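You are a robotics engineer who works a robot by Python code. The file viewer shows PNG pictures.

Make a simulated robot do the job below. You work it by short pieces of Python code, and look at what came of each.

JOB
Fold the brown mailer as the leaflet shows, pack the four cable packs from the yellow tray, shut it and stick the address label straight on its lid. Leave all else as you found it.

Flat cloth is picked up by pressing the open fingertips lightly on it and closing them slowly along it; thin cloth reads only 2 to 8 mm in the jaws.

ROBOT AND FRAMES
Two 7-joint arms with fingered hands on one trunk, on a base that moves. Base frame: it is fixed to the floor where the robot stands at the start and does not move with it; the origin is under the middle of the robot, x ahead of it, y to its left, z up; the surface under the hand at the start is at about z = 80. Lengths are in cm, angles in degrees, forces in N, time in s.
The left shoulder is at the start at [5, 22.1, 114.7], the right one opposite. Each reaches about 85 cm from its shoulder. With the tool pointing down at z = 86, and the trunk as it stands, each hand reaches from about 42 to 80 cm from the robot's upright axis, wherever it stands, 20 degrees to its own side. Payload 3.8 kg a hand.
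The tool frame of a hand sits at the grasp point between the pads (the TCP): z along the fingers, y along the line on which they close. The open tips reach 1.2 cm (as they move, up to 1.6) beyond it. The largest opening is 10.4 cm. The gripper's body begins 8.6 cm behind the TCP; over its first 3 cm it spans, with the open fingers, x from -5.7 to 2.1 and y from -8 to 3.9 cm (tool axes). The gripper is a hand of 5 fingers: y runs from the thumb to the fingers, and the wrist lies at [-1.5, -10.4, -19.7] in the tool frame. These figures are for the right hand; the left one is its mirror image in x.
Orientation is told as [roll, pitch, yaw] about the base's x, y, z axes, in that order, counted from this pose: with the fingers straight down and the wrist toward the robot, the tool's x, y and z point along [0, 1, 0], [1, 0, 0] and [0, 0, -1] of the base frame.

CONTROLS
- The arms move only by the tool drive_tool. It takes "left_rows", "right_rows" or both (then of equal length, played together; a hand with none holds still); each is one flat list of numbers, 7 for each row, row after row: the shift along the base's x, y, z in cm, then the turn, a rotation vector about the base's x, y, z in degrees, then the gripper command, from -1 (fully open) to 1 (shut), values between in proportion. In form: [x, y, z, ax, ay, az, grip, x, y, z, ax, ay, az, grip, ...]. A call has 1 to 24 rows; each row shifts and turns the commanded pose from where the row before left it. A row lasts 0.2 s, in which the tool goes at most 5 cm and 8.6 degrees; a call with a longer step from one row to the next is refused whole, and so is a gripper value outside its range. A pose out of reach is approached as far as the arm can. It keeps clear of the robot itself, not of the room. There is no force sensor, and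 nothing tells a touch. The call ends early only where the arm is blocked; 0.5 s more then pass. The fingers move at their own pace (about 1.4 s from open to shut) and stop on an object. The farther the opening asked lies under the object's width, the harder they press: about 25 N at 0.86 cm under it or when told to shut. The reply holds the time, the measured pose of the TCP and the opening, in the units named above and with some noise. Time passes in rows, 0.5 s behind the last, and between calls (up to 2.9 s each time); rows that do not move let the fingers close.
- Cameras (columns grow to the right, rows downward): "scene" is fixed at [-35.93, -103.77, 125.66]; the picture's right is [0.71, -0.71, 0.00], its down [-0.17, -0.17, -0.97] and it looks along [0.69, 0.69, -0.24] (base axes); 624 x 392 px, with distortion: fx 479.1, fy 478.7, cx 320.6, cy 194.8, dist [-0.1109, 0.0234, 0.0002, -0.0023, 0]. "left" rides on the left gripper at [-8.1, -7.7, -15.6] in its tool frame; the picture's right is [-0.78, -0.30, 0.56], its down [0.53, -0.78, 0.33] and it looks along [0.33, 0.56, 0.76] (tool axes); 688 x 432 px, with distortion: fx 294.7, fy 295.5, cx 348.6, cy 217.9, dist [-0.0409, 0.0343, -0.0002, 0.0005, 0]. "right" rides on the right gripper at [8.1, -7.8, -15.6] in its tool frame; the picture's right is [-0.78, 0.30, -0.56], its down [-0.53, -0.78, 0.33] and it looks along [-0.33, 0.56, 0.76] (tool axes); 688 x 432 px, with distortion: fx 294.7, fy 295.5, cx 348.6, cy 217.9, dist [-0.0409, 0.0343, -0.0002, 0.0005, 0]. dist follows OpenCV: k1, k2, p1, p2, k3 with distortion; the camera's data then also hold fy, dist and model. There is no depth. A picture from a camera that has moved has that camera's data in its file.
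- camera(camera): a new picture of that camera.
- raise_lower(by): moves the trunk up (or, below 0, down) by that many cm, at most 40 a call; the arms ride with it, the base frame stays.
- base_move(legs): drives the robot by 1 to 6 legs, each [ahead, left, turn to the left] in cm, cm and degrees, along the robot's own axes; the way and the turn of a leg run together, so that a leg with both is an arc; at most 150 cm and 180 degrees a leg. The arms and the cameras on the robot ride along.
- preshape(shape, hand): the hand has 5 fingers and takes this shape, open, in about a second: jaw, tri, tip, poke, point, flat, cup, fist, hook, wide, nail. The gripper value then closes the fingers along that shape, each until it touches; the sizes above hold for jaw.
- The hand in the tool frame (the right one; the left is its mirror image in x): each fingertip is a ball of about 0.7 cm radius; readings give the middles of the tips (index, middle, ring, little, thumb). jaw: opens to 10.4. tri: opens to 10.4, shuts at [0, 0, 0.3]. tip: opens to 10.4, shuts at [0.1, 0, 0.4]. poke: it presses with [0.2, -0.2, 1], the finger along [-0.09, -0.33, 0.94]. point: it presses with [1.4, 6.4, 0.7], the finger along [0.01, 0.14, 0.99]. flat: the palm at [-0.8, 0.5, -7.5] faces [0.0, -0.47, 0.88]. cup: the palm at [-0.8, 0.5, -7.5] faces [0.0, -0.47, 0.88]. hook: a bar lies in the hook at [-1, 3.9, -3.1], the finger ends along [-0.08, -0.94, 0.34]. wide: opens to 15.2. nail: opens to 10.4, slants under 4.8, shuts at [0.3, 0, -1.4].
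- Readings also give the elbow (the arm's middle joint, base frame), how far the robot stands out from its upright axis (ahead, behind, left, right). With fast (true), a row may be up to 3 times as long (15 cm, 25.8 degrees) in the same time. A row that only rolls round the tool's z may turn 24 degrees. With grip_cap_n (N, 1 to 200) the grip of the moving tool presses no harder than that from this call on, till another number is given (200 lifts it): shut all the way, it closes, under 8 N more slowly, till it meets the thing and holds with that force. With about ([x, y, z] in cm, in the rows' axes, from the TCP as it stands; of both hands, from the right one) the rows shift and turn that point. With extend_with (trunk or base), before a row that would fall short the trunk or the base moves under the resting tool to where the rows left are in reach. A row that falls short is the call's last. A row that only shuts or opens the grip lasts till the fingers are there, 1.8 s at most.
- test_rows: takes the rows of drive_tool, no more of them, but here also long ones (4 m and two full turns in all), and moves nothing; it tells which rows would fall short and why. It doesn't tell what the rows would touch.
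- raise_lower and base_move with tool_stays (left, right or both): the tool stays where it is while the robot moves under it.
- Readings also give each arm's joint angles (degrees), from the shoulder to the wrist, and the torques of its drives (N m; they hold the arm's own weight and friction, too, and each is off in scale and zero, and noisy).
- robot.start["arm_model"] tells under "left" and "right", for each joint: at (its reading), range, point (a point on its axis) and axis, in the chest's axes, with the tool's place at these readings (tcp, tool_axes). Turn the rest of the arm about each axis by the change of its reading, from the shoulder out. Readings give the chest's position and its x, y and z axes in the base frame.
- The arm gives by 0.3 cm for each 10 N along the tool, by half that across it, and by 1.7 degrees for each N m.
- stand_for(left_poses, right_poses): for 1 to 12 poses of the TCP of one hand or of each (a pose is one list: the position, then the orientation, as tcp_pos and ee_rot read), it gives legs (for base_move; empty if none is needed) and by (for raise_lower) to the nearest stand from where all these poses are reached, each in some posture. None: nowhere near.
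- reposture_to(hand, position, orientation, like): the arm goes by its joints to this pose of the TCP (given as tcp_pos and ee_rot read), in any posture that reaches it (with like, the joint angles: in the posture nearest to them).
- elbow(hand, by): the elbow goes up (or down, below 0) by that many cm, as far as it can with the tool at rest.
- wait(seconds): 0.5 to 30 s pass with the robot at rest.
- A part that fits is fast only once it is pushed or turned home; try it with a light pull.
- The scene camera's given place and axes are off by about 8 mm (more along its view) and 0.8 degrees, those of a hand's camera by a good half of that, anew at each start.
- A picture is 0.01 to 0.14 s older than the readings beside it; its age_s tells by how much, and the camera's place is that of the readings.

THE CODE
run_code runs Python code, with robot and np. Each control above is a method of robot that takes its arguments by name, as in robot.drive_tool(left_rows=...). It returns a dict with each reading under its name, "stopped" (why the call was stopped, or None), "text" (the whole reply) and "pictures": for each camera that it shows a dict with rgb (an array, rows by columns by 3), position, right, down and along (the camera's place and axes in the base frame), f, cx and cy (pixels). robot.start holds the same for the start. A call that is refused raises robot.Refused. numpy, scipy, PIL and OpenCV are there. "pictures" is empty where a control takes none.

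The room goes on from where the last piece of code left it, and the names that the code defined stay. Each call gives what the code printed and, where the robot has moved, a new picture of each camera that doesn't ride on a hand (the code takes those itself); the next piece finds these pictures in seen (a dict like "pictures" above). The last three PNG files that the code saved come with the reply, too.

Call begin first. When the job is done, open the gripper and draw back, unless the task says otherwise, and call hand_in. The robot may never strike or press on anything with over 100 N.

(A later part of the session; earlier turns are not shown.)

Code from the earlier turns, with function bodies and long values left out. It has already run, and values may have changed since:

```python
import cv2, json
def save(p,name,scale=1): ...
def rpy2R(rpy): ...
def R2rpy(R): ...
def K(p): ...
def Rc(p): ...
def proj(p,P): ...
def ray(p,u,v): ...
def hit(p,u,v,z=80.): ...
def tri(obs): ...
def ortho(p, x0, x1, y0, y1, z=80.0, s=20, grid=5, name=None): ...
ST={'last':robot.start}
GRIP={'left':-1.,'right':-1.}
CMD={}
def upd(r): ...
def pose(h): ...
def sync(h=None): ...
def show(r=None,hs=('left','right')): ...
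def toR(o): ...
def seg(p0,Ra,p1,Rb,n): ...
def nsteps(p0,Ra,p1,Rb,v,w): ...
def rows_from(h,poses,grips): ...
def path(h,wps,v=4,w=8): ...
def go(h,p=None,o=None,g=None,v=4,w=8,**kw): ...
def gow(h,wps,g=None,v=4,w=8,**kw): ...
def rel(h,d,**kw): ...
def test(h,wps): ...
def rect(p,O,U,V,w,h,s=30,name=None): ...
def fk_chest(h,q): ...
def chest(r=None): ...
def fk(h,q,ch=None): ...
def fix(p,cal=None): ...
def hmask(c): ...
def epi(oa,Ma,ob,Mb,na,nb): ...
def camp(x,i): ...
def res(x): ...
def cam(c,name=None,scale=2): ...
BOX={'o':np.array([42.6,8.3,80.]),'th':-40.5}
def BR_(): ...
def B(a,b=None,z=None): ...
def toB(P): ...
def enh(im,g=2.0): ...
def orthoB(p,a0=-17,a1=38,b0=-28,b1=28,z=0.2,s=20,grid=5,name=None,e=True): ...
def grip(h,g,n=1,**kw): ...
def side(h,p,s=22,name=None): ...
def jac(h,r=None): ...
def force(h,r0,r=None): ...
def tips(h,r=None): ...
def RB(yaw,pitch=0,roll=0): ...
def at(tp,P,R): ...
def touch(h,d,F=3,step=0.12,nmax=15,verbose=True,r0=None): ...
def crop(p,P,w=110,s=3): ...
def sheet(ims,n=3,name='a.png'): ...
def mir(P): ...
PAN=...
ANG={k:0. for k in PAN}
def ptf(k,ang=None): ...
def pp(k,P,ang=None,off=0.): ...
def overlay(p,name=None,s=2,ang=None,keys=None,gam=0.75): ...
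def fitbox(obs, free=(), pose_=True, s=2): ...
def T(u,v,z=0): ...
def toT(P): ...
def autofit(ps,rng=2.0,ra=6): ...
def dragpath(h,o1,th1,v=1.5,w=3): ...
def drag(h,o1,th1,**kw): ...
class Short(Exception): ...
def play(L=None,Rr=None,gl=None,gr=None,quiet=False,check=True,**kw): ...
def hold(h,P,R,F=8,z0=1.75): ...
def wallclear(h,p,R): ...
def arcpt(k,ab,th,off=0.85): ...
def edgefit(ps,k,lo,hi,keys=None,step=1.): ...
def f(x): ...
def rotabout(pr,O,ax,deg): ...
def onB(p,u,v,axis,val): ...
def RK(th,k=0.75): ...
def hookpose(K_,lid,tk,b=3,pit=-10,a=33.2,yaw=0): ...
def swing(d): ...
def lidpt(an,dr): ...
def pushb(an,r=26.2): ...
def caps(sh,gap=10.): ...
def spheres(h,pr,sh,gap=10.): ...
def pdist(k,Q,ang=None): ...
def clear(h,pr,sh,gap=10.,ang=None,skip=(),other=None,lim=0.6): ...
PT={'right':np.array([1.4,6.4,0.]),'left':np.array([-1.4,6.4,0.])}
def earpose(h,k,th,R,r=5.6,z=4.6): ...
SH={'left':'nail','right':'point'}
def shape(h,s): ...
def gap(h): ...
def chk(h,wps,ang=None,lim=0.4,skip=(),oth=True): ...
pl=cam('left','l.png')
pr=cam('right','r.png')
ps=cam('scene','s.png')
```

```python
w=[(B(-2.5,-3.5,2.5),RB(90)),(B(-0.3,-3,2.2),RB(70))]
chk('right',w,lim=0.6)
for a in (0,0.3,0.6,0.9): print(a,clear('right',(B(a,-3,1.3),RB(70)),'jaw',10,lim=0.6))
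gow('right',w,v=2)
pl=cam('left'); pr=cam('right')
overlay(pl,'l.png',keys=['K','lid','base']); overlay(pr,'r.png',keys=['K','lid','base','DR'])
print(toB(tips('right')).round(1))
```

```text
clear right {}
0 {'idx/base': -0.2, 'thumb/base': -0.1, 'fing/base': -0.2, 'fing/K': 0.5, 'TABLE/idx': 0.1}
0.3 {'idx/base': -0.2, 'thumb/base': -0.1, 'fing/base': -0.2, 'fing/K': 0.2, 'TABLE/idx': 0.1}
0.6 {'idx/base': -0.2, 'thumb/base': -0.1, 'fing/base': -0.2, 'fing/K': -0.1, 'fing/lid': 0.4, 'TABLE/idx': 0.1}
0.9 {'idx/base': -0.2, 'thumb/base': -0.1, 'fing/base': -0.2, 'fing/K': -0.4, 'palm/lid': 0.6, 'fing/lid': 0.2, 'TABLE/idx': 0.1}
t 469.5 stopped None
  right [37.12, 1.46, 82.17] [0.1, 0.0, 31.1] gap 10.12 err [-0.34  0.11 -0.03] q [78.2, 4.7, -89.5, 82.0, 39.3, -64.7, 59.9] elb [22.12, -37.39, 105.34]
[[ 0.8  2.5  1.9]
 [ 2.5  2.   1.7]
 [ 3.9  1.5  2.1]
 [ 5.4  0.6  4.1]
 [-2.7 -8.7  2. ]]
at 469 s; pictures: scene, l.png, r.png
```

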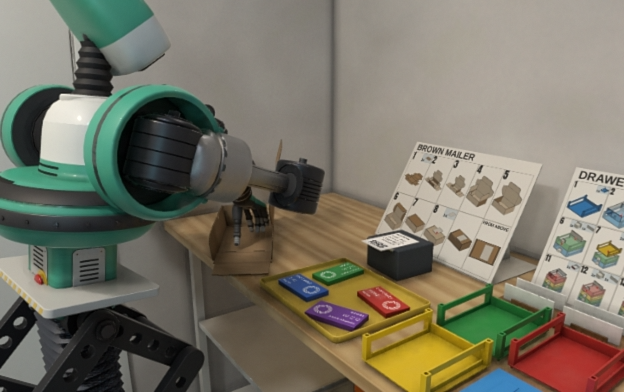

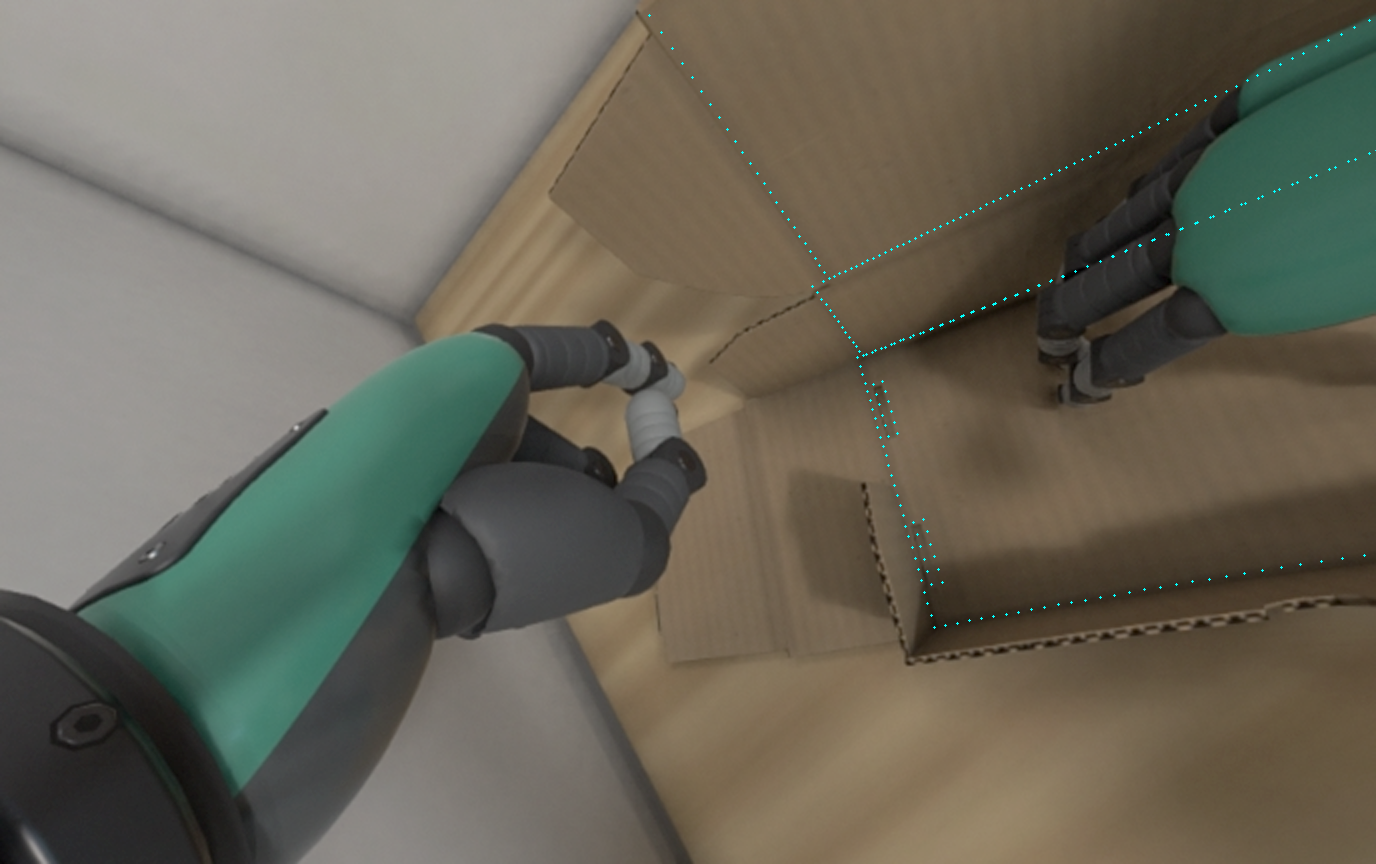

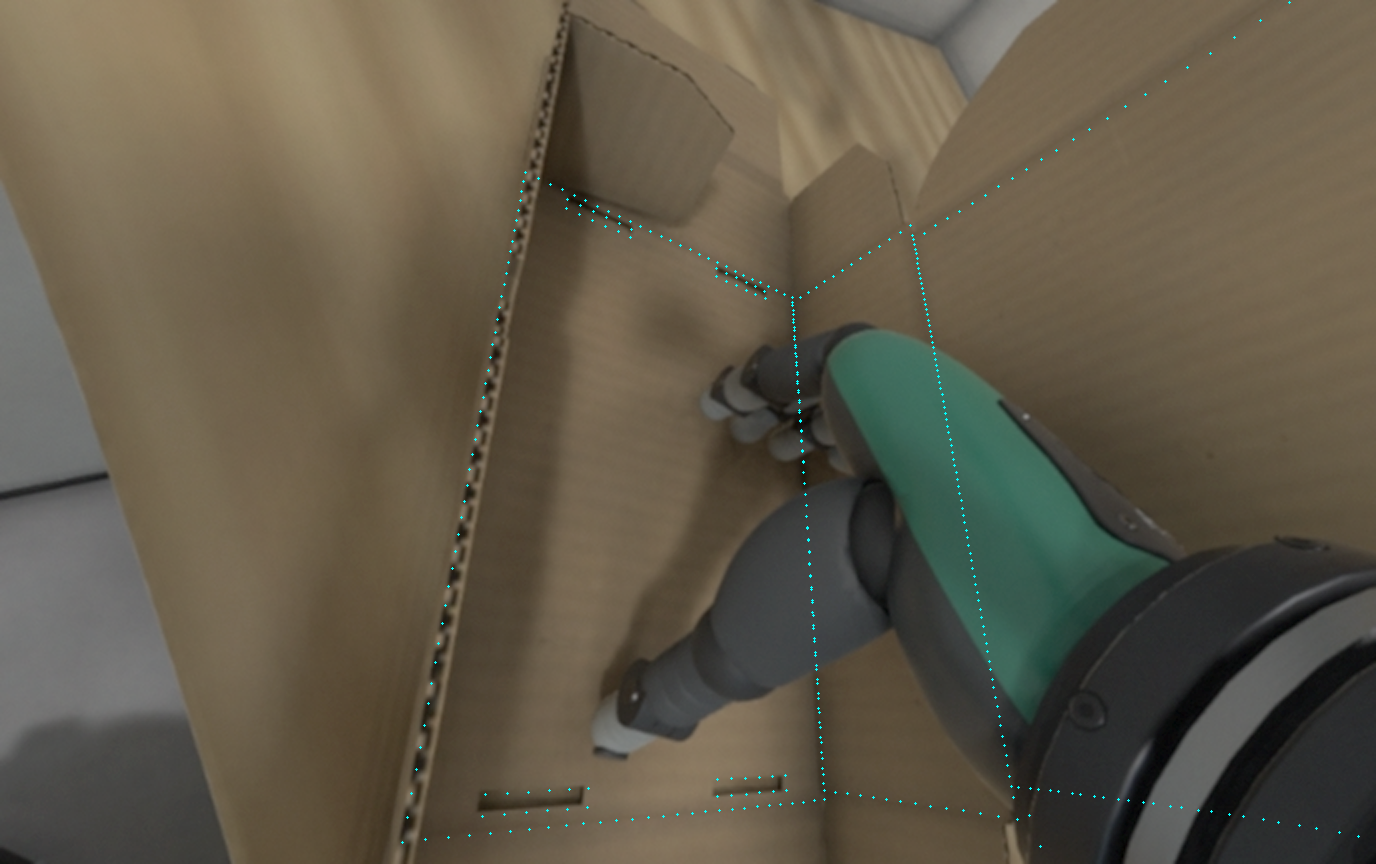

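```python
def shift(p0,p1,box):
    x0,x1,y0,y1=[int(v/2) for v in box]
    a=cv2.cvtColor(p0['rgb'],cv2.COLOR_RGB2GRAY)[y0:y1,x0:x1].astype(np.float32); b=cv2.cvtColor(p1['rgb'],cv2.COLOR_RGB2GRAY)[y0:y1,x0:x1].astype(np.float32)
    W=np.eye(2,3,dtype=np.float32)
    try: _,W=cv2.findTransformECC(a,b,W,cv2.MOTION_TRANSLATION); return W[:,2].round(2)
    except Exception: return np.array([99,99.])
go('right',B(0,-3,1.8),RB(70),v=1,quiet=True)
p0=cam('left')
for a in (0.3,0.6,0.9,1.2,1.5):
    go('right',B(a,-3,1.8),RB(70),v=1,quiet=True); p1=cam('left'); s=shift(p0,p1,(520,640,120,260))
    print(a,toB(ST['last']['right_tcp_pos']).round(2),s)
    if np.hypot(*s)>1.5: break
overlay(p1,'l.png',keys=['K','DL','base'])
```

```text
0.3 [ 0.18 -3.21  1.65] [-0.04  0.03]
0.6 [ 0.38 -3.14  1.69] [-0.02 -0.42]
0.9 [ 0.57 -3.07  1.76] [ 1.16 -2.95]
at 472 s; pictures: scene, l.png
```

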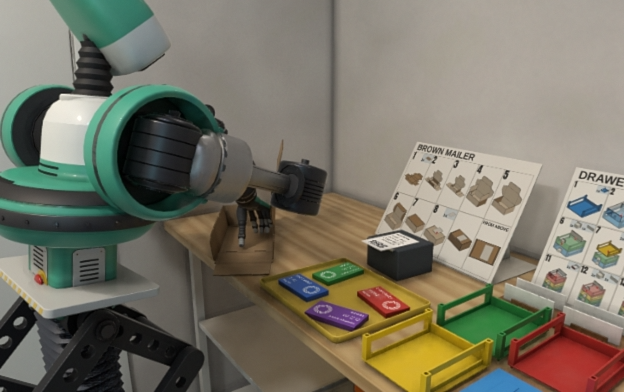

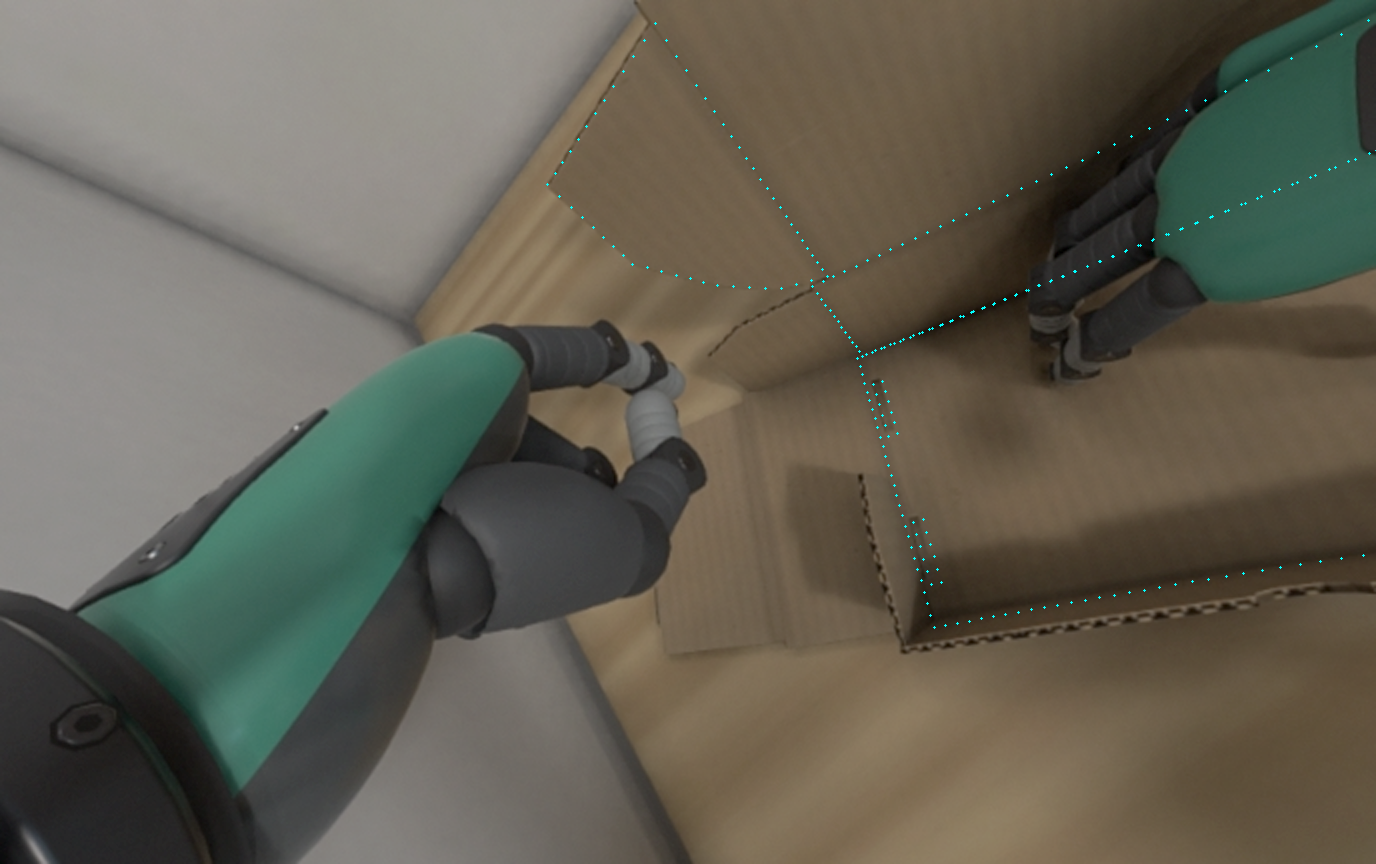

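```python
P=CMD['right'][0].copy(); Rh=CMD['right'][1].copy()
hold('right',P,Rh,F=11,z0=1.75)
pl=cam('left'); pr=cam('right'); print(autofit([pl,pr],1.0,3))
overlay(pl,'l.png',keys=['K','eKL','DL','base','F','eFL'])
# plan
def Rk(th): return RB(10-10*min(th,125)/125,0)
st=earpose('left','eKL',-12,Rk(0),r=5.3,z=5.0)
up=(st[0]+[0,0,6],st[1])
wps=[up,st]
chk('left',wps); print(test('left',wps+[earpose('left','eKL',t,Rk(t),r=5.3,z=5.0) for t in (0,30,60,90,125)]))
for t in (-12,0,30,60,90,110,125):
    a=dict(ANG); a['eKL']=max(t,0); print(t,clear('left',earpose('left','eKL',t,Rk(max(t,0)),r=5.3,z=5.0),'point',10,a,other=(CMD['right'],'jaw',10),lim=0.8))
```

```text
right holds [ 0.9 -0.4 12. ] [ 0.9 -3.   0.5] [[1.9, 2.7, 1.2], [-1.5, -8.6, 0.9]]
box [ 39.75   3.34 -39.57] T [15.3  5.7  0. ] score 5.89
None
  clear left {'idx/DL': -1.0}
every row is in reach
left fingertips at the last pose, as now bent (base frame): [[47.2, 8.5, 85.7], [43.4, 14.8, 91.4], [44.1, 16.1, 91.9], [44.9, 17.0, 92.4], [44.6, 10.2, 88.4]]
-12 {'idx/eKL': 0.5, 'thumb/eKL': 0.6, 'idx/DL': 0.2}
0 {'idx/eKL': -0.4}
30 {'idx/eKL': -0.3}
60 {'idx/eKL': -0.2}
90 {'thumb/eFL': 0.1, 'idx/eKL': -0.1}
110 {'thumb/eFL': 0.8, 'idx/eKL': -0.1}
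125 {'idx/eKL': -0.1}
at 475 s; pictures: scene, l.png
```

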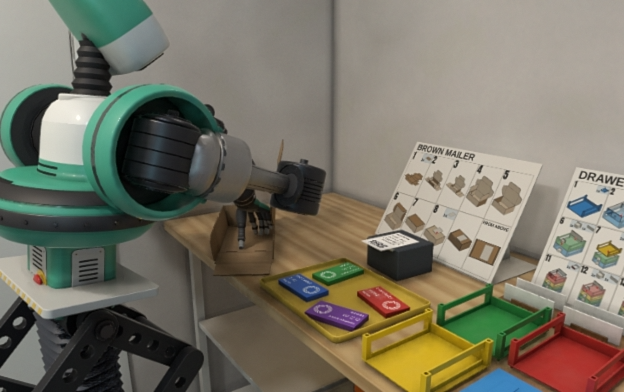

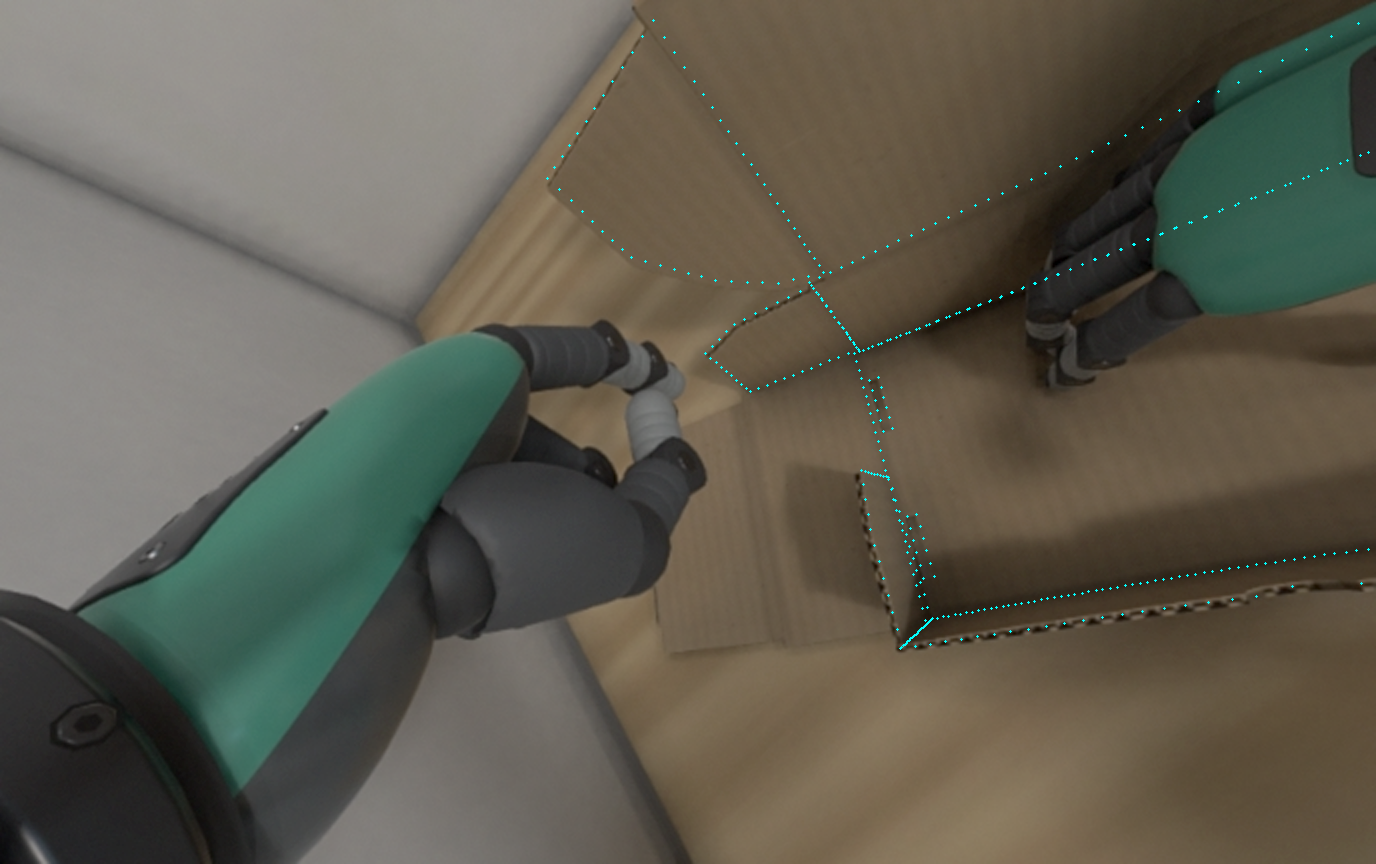

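```python
st=earpose('left','eKL',-10,Rk(0),r=5.3,z=5.0)
Bb=BR_()
wps=[(st[0]+Bb@[-3,3,5],st[1]),(st[0]+Bb@[0,3,2],st[1]),(st[0]+Bb@[0,1.5,0],st[1]),st]
o=chk('left',wps)
if min(o.values(),default=1)>0:
    gow('left',wps,v=2.5)
    p1=cam('left'); p2=cam('right')
    gow('left',[earpose('left','eKL',t,Rk(t),r=5.3,z=5.0) for t in range(0,46,9)],v=1.5)
    a=dict(ANG); a['eKL']=45
    pr=cam('right'); pl=cam('left'); overlay(pr,'r.png',ang=a,keys=['K','eKL','base','F','eFL']); overlay(pl,'l.png',ang=a,keys=['K','eKL','base','F','eFL'])
```

```text
clear left {'idx/eKL': 0.3, 'idx/DL': 0.3}
t 477.4 stopped None
  left [52.43, 14.33, 85.18] [0.4, -0.1, -29.4] gap 9.6 err [0.12 0.17 0.2 ] q [61.0, 32.7, -33.9, 59.3, 63.5, -66.0, -29.3] elb [11.26, 19.87, 101.64]
t 479.9 stopped None
  left [48.4, 17.14, 85.75] [0.3, -0.3, -33.1] gap 0.0 err [0.03 0.13 0.34] q [55.4, 41.4, -32.3, 68.8, 70.5, -67.9, -32.3] elb [7.7, 23.65, 101.22]
at 481 s; pictures: scene, r.png, l.png
```

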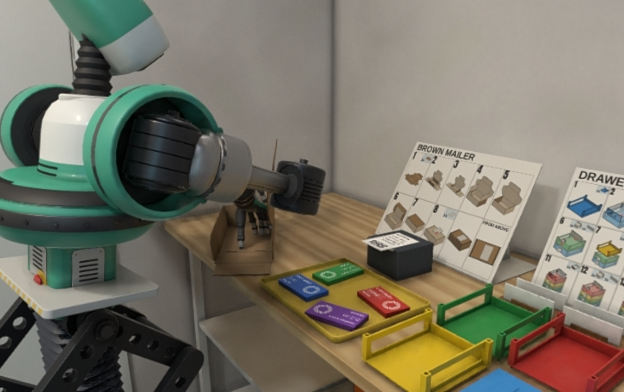

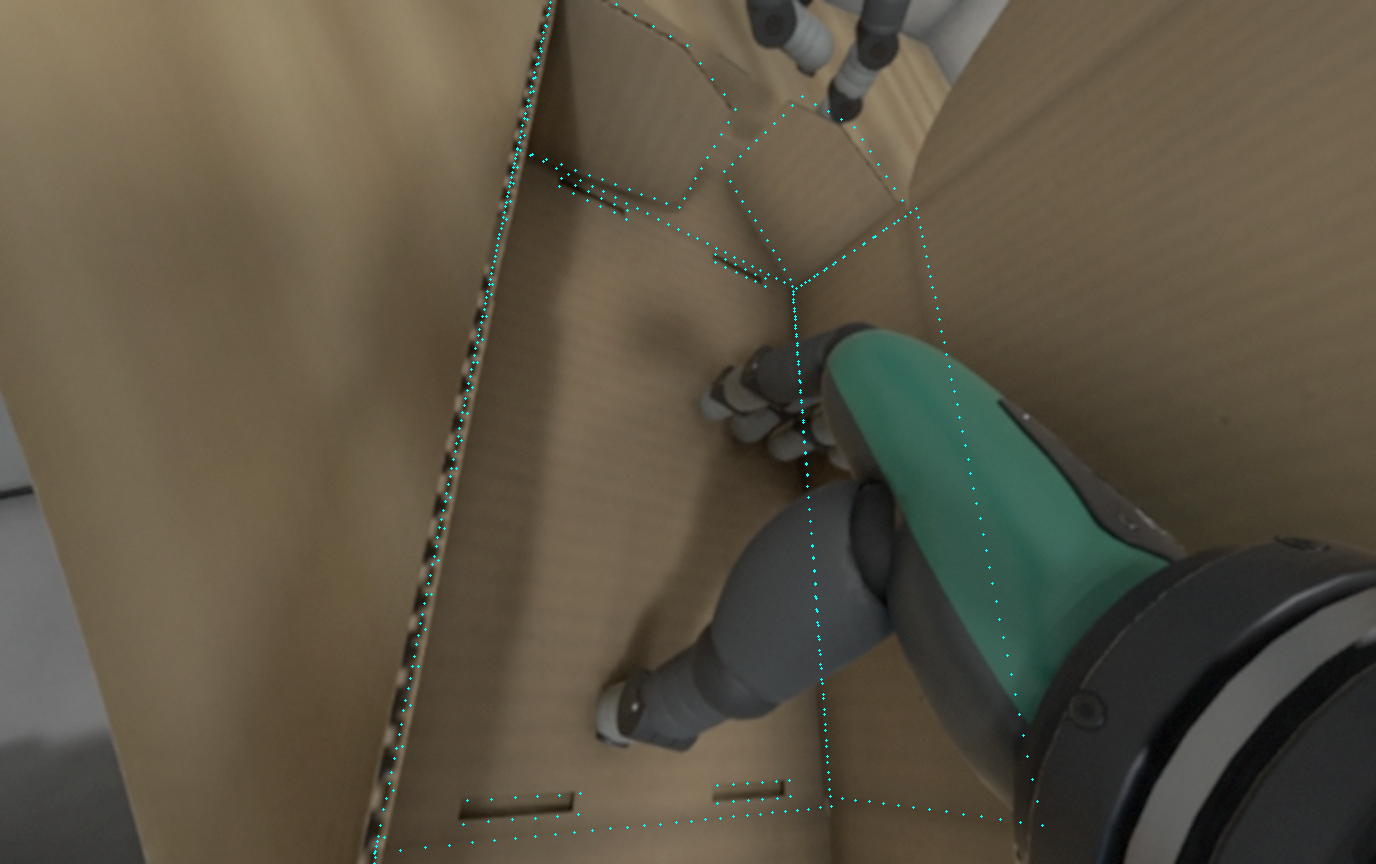

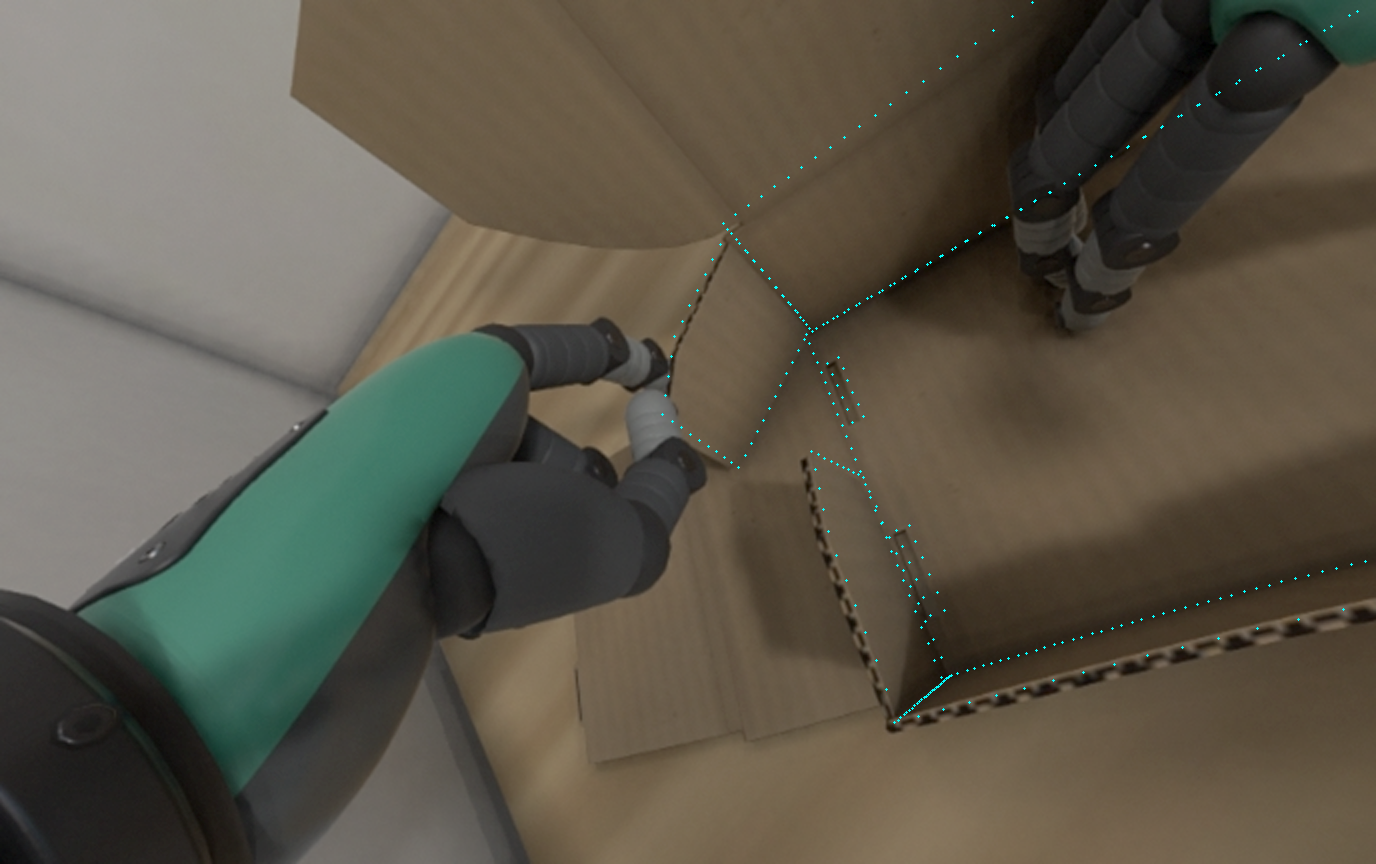

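```python
gow('left',[earpose('left','eKL',t,Rk(t),r=5.3,z=5.0) for t in range(54,91,9)],v=1.5)
a=dict(ANG); a['eKL']=90
pr=cam('right'); pl=cam('left'); overlay(pr,'r.png',ang=a,keys=['K','eKL','base','F','eFL']); overlay(pl,'l.png',ang=a,keys=['K','eKL','base','F','eFL'])
```

```text
t 484.4 stopped None
  left [44.76, 16.06, 85.79] [0.0, -0.3, -36.5] gap 9.59 err [-0.03  0.1   0.2 ] q [48.8, 46.8, -30.0, 79.6, 73.7, -68.7, -31.0] elb [5.07, 25.14, 100.89]
at 485 s; pictures: scene, r.png, l.png
```

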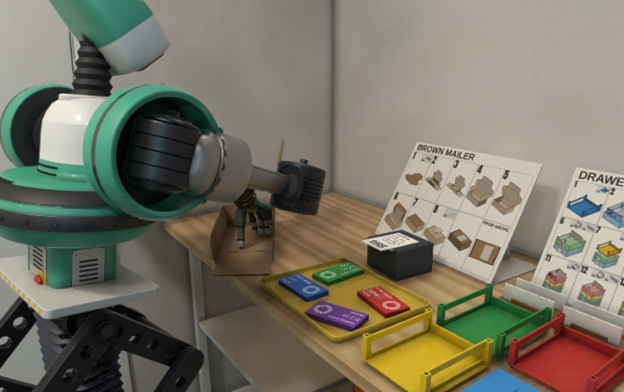

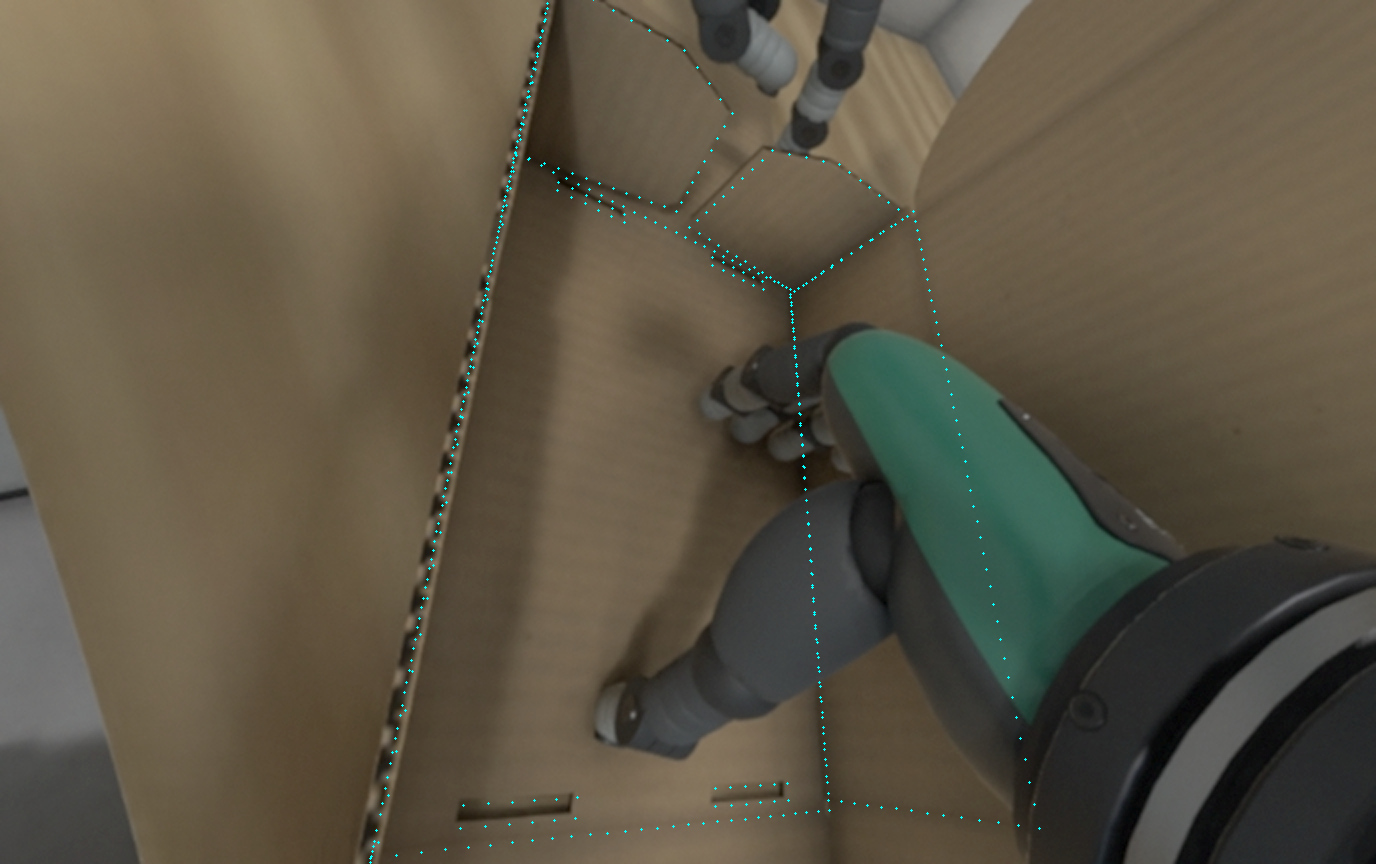

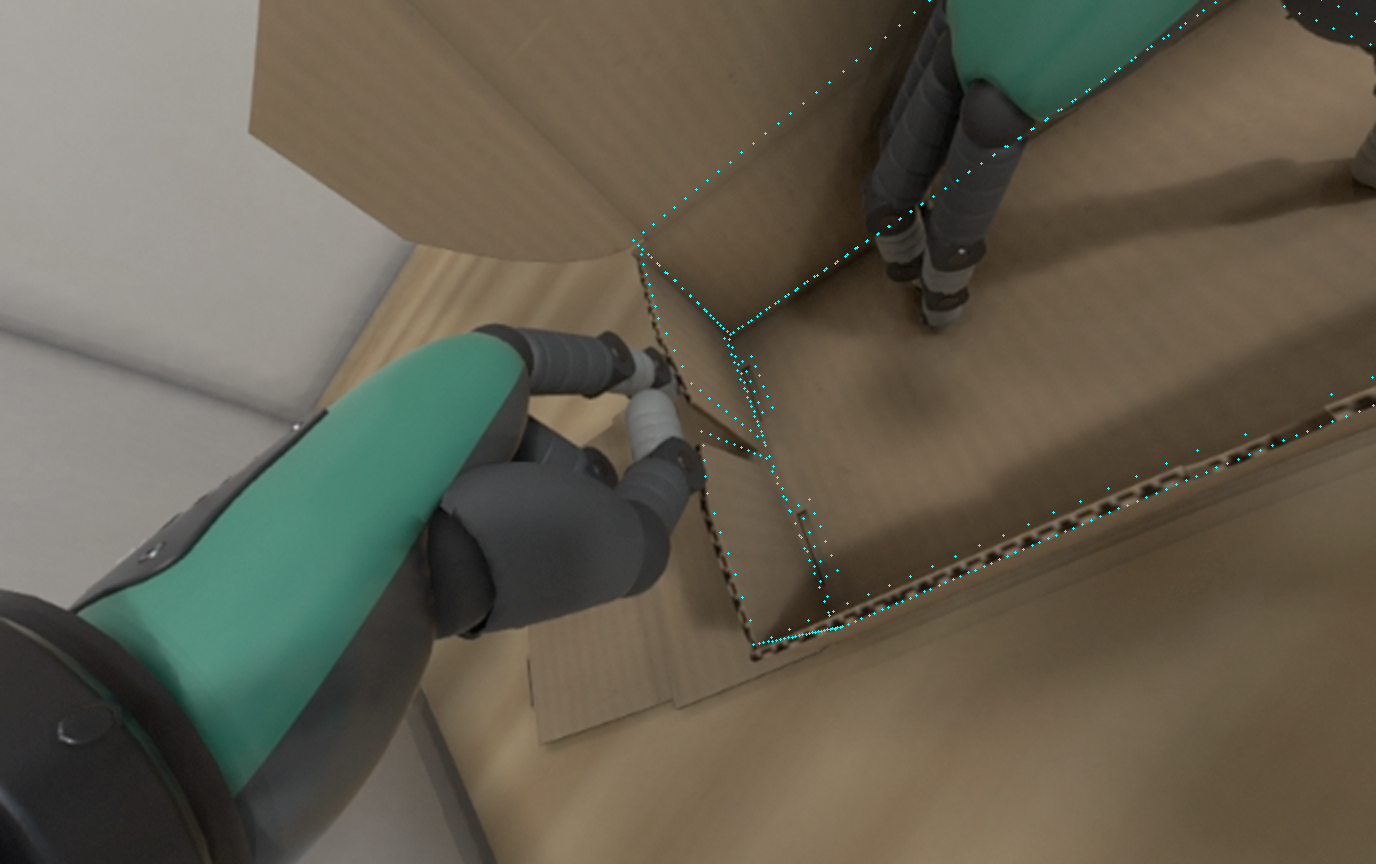

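```python
gow('left',[earpose('left','eKL',t,Rk(t),r=5.3,z=5.0) for t in (99,108,117,127)],v=1.5)
a=dict(ANG); a['eKL']=125
pr=cam('right'); pl=cam('left'); overlay(pl,'a.png',ang=a,keys=['K','eKL','base','F','eFL'])
gow('left',[earpose('left','eKL',t,Rk(t),r=5.3,z=5.0) for t in (115,100,88,72)],v=1.5)
ANG['eKL']=88
pr=cam('right'); pl=cam('left'); overlay(pr,'r.png',keys=['K','eKL','base','F','eFL']); overlay(pl,'l.png',keys=['K','eKL','base','F','eFL'])
```

```text
t 488.5 stopped None
  left [43.3, 13.44, 85.7] [0.4, -0.4, -38.8] gap 9.59 err [-0.02  0.22  0.16] q [46.1, 47.7, -30.2, 86.1, 73.1, -68.4, -28.3] elb [3.97, 25.67, 100.35]
t 491.6 stopped None
  left [46.07, 16.83, 85.55] [-0.1, 0.0, -35.1] gap 0.01 err [-0.02  0.08  0.  ] q [51.1, 44.8, -30.4, 75.4, 72.4, -68.9, -31.8] elb [5.9, 24.72, 100.99]
at 492 s; pictures: scene, a.png, r.png, l.png
```

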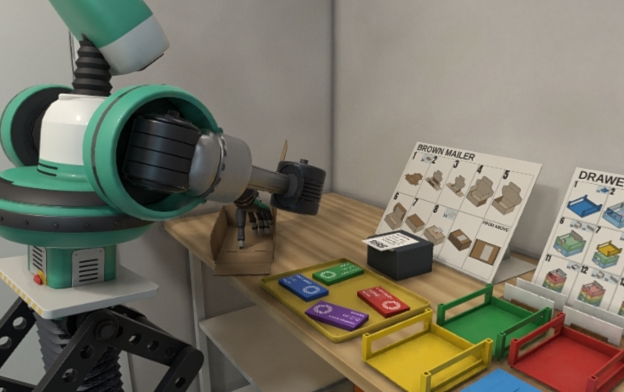

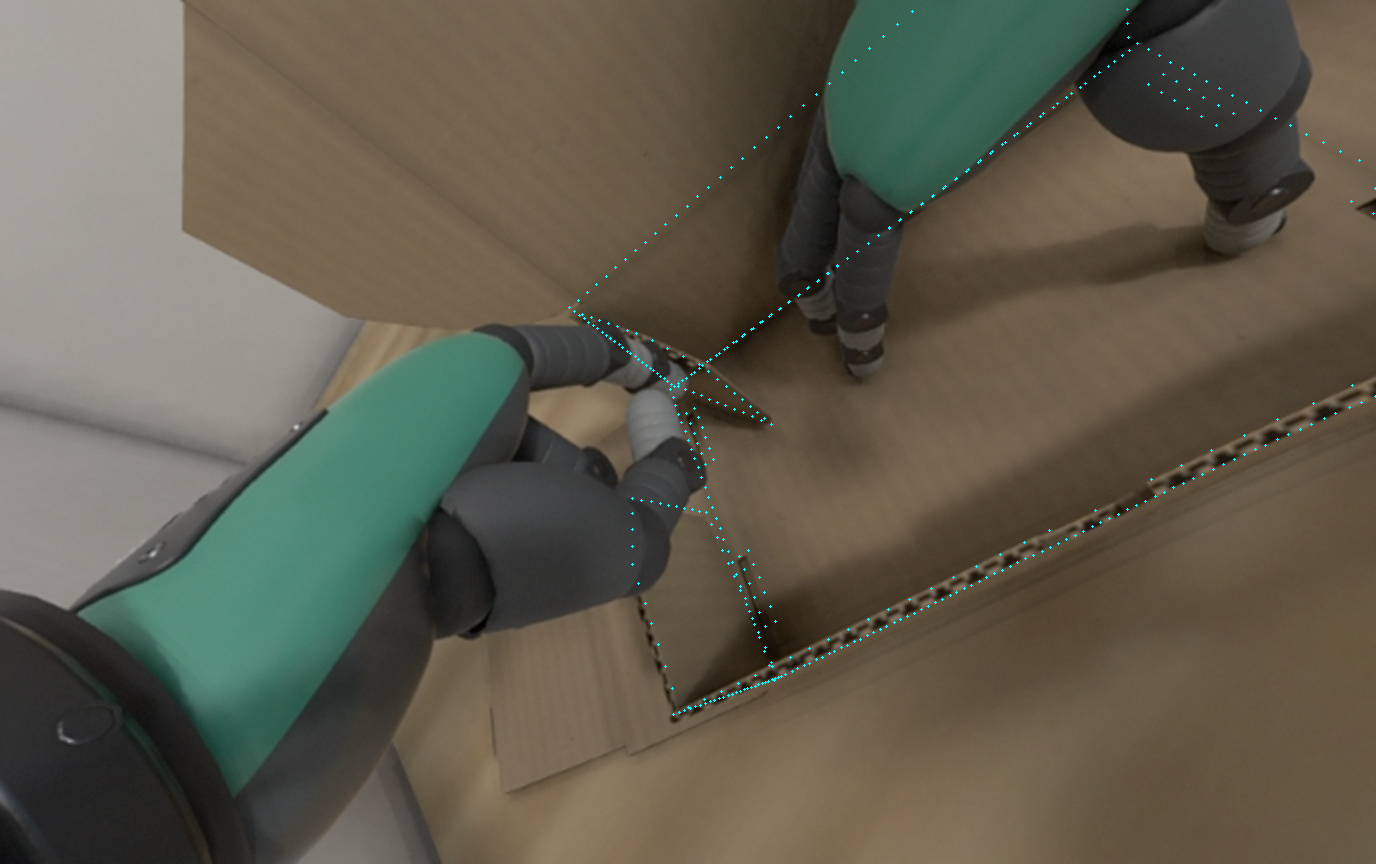

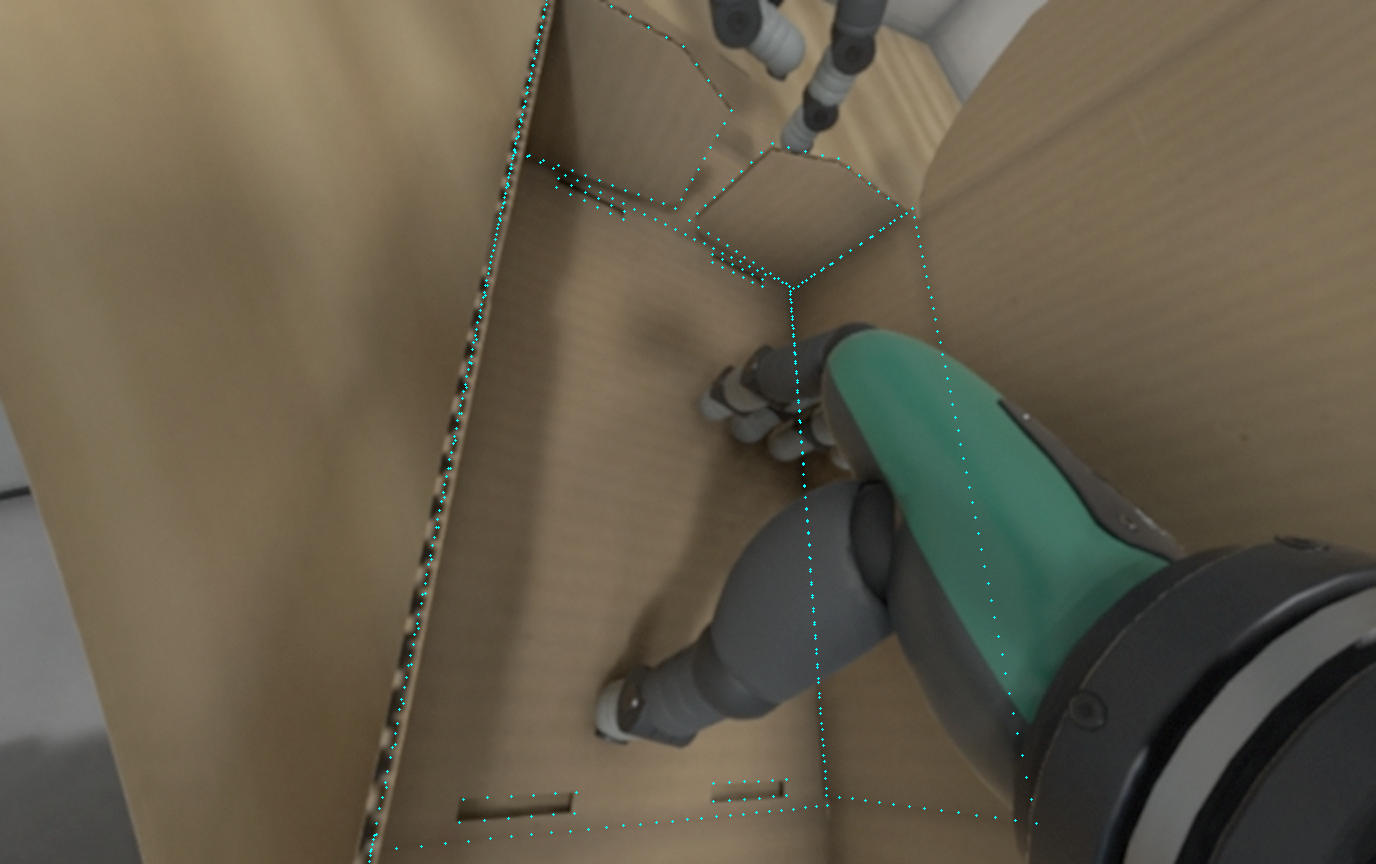

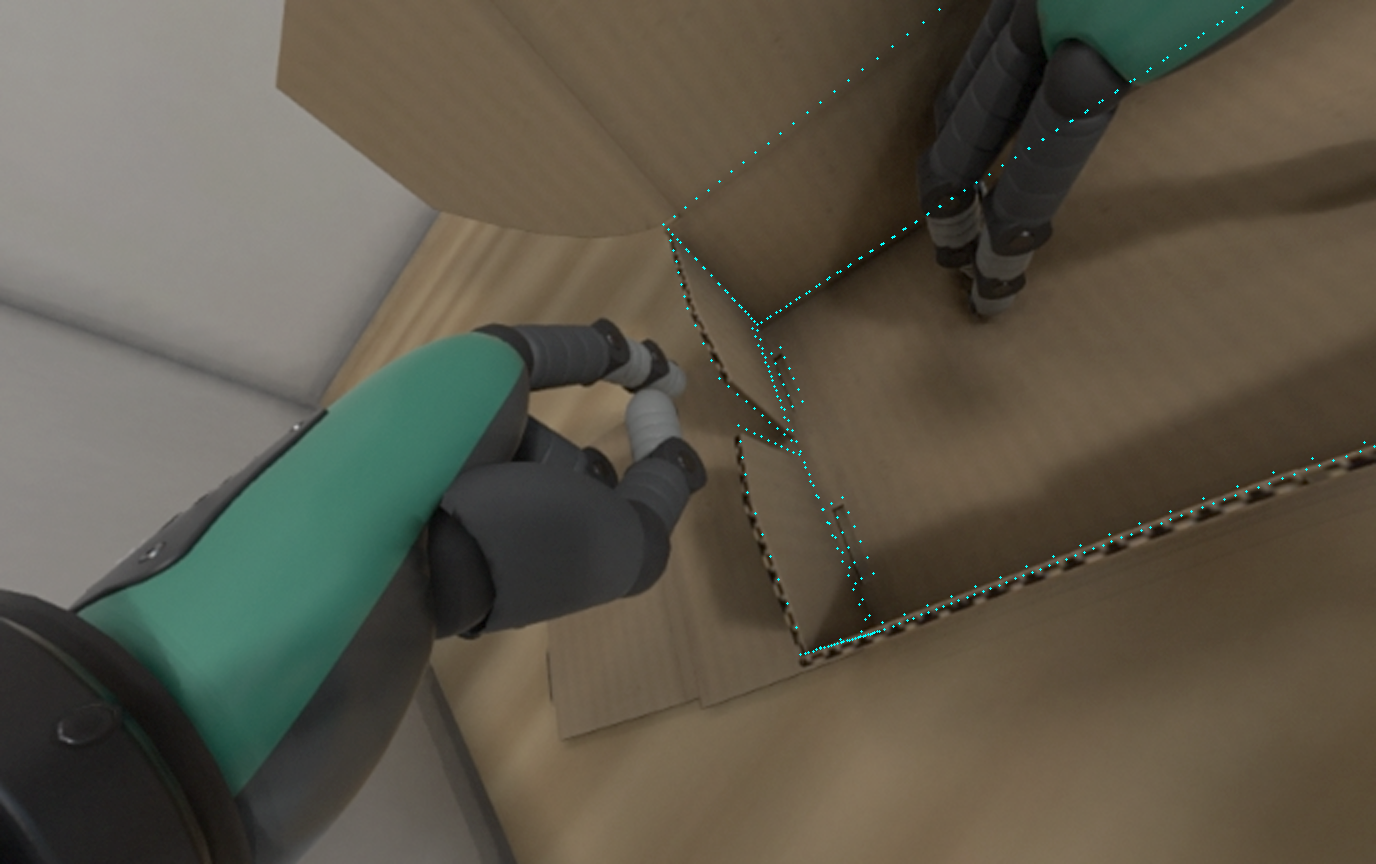

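```python
ANG['eKL']=91; ANG['eFL']=89
w=[(CMD['left'][0]+BR_()@[-2,2,7],None)]; chk('left',w); gow('left',w,v=3,quiet=True)
w=[(B(0,-3.2,2.5),None),(B(-2,-5,12),None),(B(-4,-20,14),RB(70))]; chk('right',w); print(test('right',w))
gow('right',w,v=3)
shape('right','point'); shape('left','jaw')
for yaw in (-10,-25,-40):
    pr_=(B(-0.8,2.5,1.3),RB(yaw))
    print(yaw,clear('left',pr_,'jaw',8.2,lim=0.8), test('left',[(pr_[0]+[0,0,10],pr_[1]),pr_])[:200])
pr=cam('right'); pl=cam('left'); print(autofit([pl,pr],1.0,3)); overlay(pr,'r.png'); overlay(pl,'l.png')
```

```text
clear left {'WALL/j6': 3.7}
  clear right {'idx/base': 0.0, 'thumb/base': 0.1, 'fing/base': 0.0, 'fing/K': 0.3, 'TABLE/idx': 0.3}
every row is in reach
right fingertips at the last pose, as now bent (base frame): [[28.3, -6.1, 93.7], [29.3, -7.5, 93.6], [30.1, -8.9, 94.0], [30.8, -10.3, 96.0], [18.7, -12.2, 93.9]]
t 498.9 stopped None
  right [23.64, -9.59, 94.11] [0.0, 0.1, 30.5] gap 10.18 err [-0.29 -0.06  0.11] q [85.2, 25.8, -82.6, 129.8, 46.4, -89.2, 74.5] elb [22.5, -47.83, 109.34]
-10 {'idx/base': -0.2, 'thumb/base': -0.1, 'fing/base': -0.2, 'thumb/F': 0.7, 'TABLE/idx': 0.1} every row is in reach
left fingertips at the last pose, as now bent (base frame): [[43.9, 1.1, 81.2], [45.3, 2.2, 81.1], [46.4, 3.4, 81.4], [47.3, 4.7, 83.2], [36.8, 10.3, 81.4]]
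-25 {'idx/base': -0.2, 'thumb/base': -0.1, 'fing/base': -0.2, 'fing/K': 0.4, 'TABLE/idx': 0.1} every row is in reach
left fingertips at the last pose, as now bent (base frame): [[42.6, 0.4, 81.2], [44.2, 1.1, 81.1], [45.8, 1.8, 81.5], [46.8, 2.9, 83.2], [38.1, 11.3, 81.4]]
-40 {'idx/base': -0.2, 'thumb/base': -0.1, 'fing/base': -0.2, 'fing/K': 0.3, 'TABLE/idx': 0.1} every row is in reach
left fingertips at the last pose, as now bent (base frame): [[41.1, 0.1, 81.2], [42.9, 0.3, 81.1], [44.6, 0.5, 81.5], [45.9, 1.3, 83.3], [39.6, 11.8, 81.3]]
box [ 39.63   3.7  -39.92] T [15.1  6.1  0. ] score 4.89
None
at 503 s; pictures: scene, r.png, l.png
```

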